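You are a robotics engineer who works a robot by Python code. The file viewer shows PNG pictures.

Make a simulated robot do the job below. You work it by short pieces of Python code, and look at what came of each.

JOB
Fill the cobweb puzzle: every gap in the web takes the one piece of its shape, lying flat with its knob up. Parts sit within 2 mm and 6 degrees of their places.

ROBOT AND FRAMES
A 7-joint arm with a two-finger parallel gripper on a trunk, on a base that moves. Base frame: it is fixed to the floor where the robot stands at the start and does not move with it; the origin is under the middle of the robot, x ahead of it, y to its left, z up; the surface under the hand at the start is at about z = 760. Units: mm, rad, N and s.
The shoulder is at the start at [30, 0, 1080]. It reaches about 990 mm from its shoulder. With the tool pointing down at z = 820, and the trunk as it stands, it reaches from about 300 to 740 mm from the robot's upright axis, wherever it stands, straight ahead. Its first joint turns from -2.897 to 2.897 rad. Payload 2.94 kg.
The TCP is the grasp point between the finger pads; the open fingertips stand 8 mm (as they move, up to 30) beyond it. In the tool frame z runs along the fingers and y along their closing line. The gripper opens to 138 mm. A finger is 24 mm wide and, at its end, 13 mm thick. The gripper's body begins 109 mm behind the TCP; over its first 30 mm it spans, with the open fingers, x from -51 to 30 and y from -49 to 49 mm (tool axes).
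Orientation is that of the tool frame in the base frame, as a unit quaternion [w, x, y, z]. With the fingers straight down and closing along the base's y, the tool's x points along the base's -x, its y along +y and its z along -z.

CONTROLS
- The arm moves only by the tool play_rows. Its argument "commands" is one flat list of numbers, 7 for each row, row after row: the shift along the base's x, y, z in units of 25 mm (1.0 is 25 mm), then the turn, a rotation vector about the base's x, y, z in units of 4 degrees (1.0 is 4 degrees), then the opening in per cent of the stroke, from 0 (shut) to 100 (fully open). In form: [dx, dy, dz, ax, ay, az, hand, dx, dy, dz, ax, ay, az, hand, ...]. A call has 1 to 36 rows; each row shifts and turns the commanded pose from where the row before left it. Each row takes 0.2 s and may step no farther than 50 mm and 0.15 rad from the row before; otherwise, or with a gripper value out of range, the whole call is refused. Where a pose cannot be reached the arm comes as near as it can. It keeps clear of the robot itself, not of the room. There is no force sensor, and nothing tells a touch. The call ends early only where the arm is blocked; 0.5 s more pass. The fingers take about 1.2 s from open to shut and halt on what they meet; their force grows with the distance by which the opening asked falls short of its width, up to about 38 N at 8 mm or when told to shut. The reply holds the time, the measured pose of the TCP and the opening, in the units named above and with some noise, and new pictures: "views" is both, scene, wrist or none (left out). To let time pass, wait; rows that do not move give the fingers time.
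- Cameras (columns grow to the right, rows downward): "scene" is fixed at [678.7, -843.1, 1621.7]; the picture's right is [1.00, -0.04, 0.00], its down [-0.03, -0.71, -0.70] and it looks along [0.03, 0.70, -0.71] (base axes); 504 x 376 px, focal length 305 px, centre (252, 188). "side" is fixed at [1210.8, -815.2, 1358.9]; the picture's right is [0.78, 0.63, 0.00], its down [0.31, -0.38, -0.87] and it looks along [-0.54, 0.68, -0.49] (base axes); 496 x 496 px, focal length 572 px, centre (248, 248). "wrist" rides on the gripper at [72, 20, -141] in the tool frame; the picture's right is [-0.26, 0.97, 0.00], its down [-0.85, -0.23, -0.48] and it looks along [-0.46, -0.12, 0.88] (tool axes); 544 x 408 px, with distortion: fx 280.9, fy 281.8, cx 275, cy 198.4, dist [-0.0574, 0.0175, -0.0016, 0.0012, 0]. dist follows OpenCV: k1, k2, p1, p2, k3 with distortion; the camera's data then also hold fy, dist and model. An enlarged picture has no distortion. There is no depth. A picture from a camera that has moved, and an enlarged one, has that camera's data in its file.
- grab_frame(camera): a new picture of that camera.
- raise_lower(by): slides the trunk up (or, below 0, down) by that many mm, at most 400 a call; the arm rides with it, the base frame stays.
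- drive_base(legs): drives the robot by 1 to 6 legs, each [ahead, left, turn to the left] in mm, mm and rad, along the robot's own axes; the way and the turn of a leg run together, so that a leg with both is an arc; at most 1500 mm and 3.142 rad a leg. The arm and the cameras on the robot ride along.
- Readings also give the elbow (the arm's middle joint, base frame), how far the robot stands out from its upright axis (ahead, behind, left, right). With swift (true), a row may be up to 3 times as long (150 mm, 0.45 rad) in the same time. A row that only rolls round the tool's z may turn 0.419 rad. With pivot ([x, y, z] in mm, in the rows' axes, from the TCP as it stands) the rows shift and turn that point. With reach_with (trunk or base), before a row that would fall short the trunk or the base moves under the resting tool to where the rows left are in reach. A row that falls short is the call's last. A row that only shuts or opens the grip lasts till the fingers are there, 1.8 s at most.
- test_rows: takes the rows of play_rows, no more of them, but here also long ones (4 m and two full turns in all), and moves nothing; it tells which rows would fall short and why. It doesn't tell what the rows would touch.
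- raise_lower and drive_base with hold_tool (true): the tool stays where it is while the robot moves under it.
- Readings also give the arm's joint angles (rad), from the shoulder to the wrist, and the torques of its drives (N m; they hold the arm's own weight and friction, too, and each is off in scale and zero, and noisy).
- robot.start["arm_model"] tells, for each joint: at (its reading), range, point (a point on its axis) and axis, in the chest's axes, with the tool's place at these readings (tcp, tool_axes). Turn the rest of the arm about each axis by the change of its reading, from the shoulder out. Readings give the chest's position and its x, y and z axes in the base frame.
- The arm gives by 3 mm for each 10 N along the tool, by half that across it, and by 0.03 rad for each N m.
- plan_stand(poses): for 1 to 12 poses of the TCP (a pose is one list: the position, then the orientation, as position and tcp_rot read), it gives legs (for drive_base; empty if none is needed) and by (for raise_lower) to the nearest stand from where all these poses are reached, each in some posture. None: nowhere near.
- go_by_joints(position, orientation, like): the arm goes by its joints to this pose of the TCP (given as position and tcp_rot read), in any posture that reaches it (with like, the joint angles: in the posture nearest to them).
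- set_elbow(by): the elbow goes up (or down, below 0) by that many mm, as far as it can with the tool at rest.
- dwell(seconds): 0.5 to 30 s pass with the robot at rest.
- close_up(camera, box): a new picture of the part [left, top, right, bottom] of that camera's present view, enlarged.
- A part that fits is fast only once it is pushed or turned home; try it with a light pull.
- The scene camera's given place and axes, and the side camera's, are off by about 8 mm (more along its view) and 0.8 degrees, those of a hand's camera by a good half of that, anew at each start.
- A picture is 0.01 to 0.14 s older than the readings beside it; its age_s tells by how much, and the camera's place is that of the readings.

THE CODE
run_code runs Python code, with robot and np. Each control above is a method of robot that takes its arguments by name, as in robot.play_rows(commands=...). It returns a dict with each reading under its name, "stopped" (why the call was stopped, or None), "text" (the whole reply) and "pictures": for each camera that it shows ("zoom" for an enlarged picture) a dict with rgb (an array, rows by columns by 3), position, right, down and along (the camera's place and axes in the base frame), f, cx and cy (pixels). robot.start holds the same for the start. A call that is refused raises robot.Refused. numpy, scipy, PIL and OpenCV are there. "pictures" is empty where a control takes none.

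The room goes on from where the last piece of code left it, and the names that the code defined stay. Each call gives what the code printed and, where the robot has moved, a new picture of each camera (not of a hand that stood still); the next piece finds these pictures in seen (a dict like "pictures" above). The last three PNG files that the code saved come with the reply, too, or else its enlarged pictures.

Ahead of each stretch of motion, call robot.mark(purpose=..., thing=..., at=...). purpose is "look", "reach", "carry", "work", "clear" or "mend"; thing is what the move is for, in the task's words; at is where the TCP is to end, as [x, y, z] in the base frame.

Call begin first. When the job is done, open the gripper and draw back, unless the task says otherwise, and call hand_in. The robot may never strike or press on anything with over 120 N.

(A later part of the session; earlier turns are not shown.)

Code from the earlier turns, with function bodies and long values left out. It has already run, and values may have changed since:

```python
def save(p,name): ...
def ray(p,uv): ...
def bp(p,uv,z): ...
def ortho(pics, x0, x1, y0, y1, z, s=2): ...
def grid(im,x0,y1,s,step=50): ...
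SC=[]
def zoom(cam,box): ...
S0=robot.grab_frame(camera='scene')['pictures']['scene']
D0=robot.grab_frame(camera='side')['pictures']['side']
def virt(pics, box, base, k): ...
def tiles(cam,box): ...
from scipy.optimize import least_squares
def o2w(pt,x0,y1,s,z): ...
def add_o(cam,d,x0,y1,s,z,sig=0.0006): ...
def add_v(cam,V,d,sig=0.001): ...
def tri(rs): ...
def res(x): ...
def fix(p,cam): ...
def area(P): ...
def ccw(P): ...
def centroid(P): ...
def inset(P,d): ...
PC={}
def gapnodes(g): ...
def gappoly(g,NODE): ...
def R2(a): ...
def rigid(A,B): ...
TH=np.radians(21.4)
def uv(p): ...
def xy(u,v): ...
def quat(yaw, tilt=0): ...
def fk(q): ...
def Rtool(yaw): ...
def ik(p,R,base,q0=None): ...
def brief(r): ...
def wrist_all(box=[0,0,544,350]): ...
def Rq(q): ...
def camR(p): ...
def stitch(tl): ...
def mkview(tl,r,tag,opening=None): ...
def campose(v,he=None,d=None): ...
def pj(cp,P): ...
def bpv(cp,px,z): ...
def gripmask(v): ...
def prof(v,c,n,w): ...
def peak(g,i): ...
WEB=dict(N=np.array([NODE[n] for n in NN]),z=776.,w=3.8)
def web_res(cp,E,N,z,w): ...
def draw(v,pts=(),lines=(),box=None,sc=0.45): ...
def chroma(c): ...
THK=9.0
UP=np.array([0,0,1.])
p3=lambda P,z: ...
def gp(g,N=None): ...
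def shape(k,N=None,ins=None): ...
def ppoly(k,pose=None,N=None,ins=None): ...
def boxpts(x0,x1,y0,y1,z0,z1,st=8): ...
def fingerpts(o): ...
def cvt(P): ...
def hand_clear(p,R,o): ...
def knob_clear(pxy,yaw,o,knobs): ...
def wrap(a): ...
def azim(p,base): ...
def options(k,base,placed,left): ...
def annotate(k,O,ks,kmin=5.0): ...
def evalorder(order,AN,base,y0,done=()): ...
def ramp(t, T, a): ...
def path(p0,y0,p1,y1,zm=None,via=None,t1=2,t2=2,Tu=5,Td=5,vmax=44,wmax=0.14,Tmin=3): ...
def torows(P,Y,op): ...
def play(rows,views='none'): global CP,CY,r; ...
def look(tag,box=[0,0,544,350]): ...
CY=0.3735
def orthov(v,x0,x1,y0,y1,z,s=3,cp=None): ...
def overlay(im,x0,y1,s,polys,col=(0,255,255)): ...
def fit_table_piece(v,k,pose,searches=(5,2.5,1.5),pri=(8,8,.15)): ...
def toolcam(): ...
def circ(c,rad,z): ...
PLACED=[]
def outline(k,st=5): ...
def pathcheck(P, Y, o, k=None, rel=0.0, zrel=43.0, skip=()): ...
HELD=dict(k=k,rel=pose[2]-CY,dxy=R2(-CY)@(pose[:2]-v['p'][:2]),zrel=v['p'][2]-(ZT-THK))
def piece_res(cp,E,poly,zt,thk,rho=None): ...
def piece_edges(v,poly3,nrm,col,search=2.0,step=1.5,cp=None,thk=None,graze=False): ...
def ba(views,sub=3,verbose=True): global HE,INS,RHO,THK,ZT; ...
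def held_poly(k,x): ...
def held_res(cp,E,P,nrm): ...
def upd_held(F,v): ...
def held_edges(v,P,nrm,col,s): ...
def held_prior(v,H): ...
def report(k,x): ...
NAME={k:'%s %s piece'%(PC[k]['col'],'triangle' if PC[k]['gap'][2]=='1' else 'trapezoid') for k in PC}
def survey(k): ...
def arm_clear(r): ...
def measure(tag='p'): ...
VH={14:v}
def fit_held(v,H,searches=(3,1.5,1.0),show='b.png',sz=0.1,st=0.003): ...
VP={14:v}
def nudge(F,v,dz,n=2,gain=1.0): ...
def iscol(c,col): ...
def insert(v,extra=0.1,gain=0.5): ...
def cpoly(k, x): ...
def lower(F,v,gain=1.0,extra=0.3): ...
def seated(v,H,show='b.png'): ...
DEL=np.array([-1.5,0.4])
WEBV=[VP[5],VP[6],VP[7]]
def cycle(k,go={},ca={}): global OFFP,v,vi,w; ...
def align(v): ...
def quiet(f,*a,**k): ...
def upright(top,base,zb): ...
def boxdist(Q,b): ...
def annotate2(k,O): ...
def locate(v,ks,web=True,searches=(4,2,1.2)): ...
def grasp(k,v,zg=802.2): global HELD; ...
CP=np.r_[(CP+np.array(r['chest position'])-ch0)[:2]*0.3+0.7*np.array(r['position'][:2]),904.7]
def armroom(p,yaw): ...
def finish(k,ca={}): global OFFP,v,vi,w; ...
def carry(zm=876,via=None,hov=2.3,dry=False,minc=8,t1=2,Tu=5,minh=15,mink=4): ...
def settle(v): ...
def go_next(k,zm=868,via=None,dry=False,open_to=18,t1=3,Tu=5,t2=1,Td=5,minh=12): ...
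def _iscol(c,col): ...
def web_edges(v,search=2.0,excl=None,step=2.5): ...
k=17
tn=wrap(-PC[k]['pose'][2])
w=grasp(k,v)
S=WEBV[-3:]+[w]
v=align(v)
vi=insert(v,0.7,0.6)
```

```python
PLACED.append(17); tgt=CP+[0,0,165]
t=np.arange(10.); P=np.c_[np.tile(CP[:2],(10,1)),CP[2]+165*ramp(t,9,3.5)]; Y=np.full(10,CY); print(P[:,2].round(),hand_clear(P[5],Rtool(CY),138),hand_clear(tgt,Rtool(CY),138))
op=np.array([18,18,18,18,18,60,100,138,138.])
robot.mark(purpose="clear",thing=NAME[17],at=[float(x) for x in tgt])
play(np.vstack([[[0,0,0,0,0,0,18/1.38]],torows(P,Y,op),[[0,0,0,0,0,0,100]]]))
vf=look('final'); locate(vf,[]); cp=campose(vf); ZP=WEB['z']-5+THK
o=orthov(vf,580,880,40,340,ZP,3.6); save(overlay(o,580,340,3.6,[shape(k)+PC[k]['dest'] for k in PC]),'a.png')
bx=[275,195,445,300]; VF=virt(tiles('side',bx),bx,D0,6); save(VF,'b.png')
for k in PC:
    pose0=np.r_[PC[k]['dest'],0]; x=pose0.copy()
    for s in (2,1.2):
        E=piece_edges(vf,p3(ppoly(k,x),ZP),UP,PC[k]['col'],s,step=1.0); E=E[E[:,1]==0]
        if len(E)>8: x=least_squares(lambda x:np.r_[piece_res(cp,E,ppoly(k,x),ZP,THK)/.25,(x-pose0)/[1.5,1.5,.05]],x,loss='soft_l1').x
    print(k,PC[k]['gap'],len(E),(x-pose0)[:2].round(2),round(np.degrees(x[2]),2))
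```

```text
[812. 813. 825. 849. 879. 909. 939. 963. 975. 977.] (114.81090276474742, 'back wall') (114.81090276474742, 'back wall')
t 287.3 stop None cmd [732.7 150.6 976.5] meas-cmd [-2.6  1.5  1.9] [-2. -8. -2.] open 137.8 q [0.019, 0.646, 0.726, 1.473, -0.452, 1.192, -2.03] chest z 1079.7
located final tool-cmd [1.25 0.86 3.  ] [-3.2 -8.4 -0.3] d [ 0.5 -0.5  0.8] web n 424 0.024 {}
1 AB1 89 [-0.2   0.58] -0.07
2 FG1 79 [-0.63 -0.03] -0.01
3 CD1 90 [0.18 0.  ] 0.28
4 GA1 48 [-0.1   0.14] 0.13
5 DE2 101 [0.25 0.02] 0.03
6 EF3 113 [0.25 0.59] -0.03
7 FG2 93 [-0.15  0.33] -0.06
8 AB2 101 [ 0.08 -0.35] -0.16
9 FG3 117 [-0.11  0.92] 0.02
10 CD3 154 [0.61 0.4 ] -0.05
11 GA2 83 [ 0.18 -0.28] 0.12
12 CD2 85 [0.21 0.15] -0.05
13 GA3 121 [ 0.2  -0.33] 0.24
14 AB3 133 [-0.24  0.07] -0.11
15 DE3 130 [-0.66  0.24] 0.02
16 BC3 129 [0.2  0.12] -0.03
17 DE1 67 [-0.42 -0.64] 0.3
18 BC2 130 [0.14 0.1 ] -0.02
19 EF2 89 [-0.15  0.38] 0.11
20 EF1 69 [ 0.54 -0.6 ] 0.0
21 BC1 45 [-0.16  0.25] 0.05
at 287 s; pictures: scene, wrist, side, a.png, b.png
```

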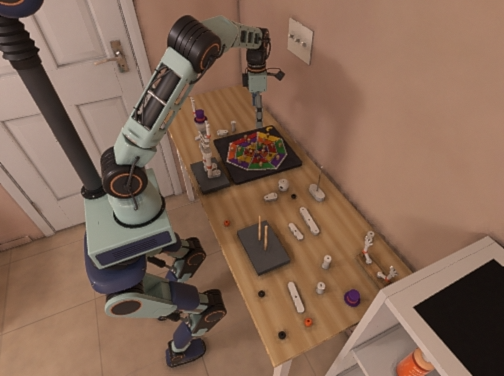

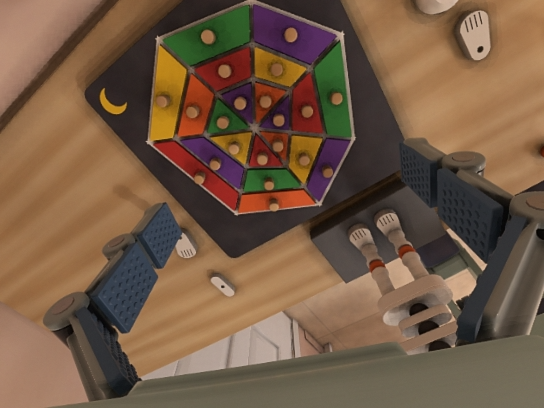

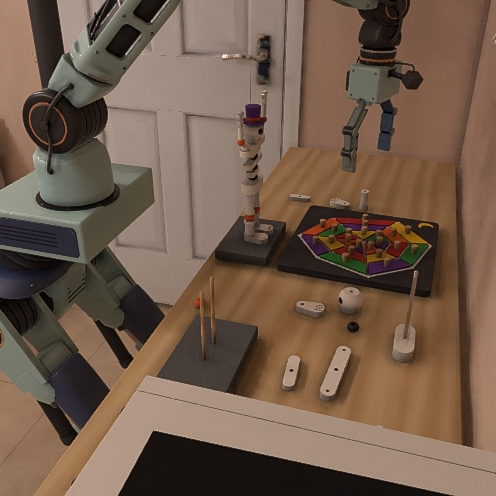

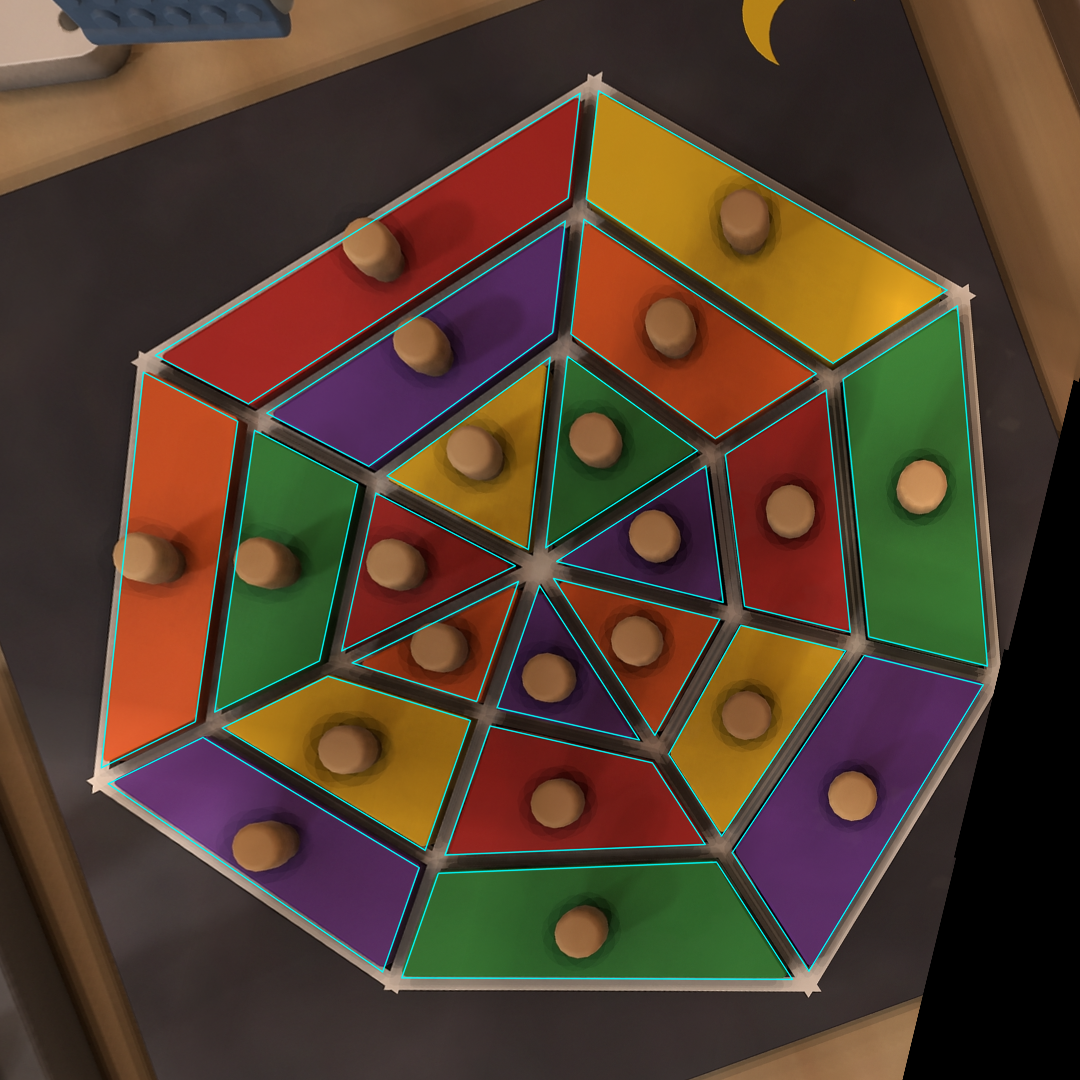

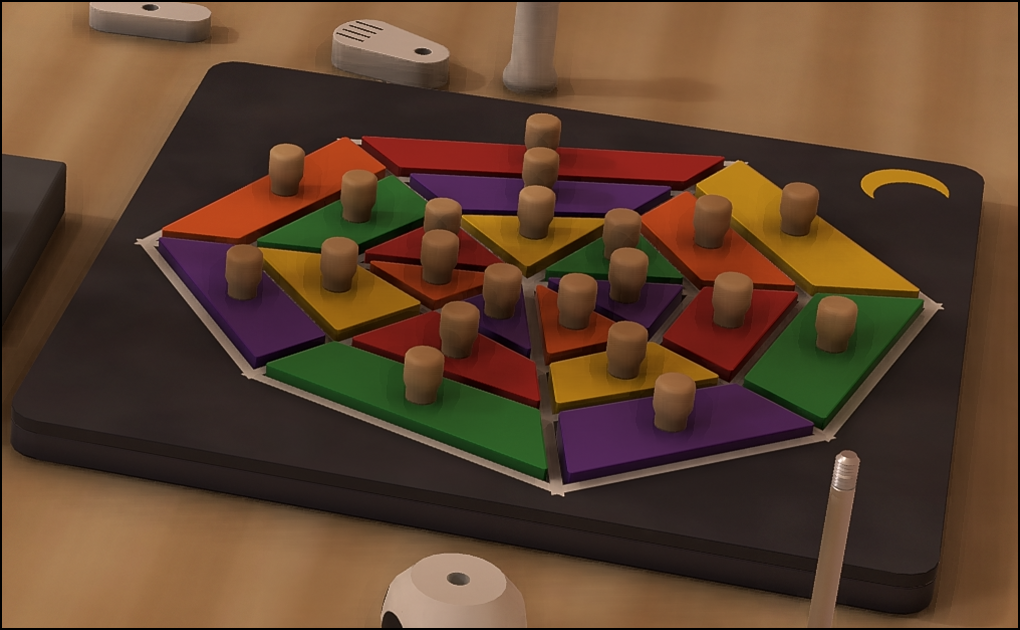

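```python
o=ortho([fix(VF,'side')],590,880,50,340,ZP,3.4); save(overlay(o,590,340,3.4,[shape(k)+PC[k]['dest'] for k in PC]),'a.png')
bx=[150,80,420,365]; A0=virt(SC,bx,S0,2.6)['rgb']; A1=virt(tiles('scene',bx),bx,S0,2.6)['rgb']; save(np.hstack([A0,A1]),'b.png')
```

```text
at 287 s; pictures: a.png, b.png
```

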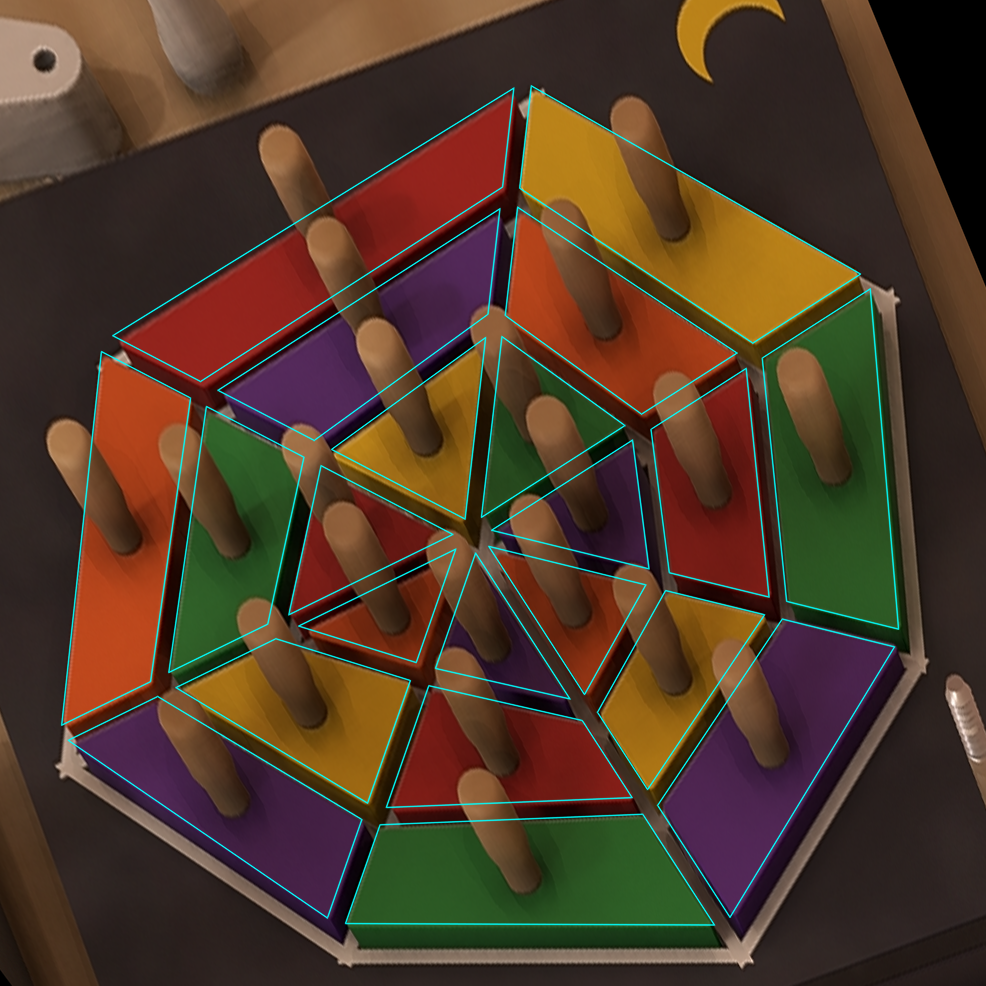

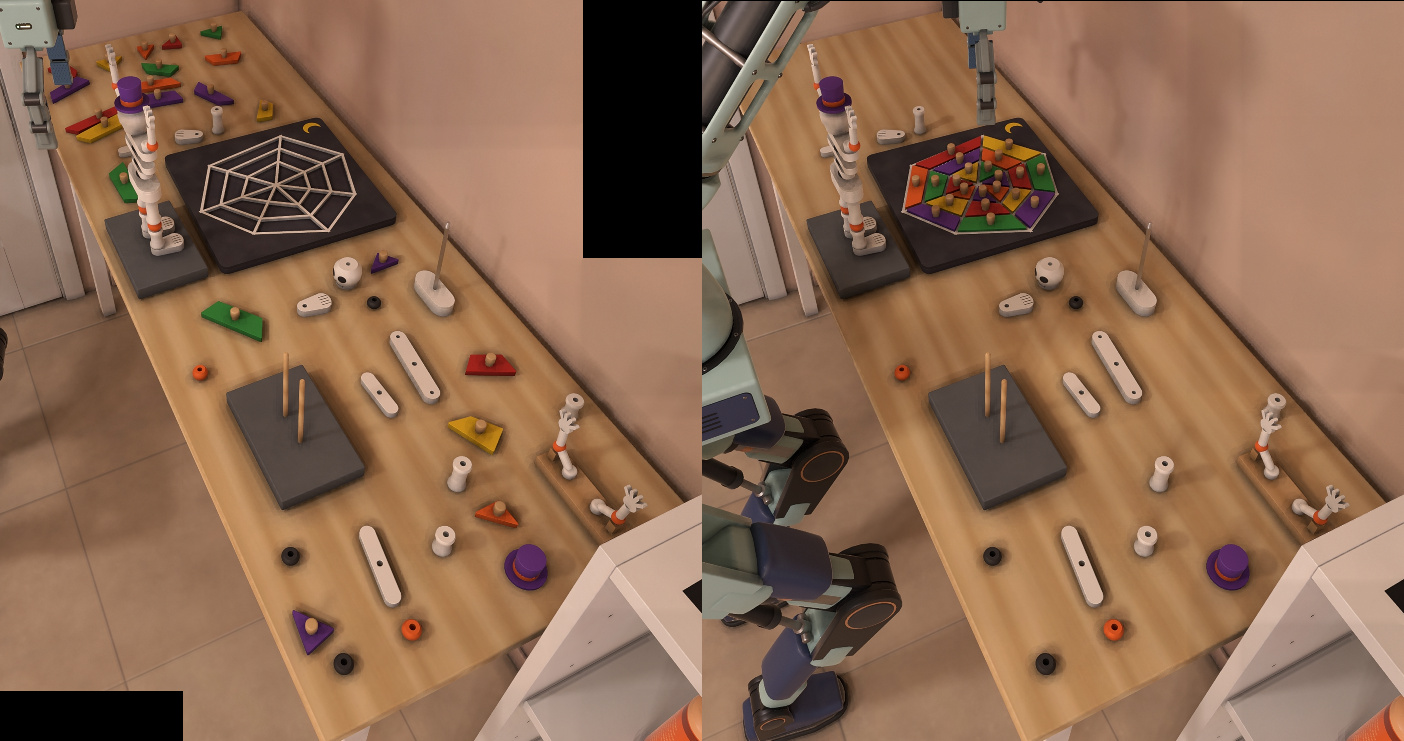

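Request:
hand_in()

```text
Handed in.
```

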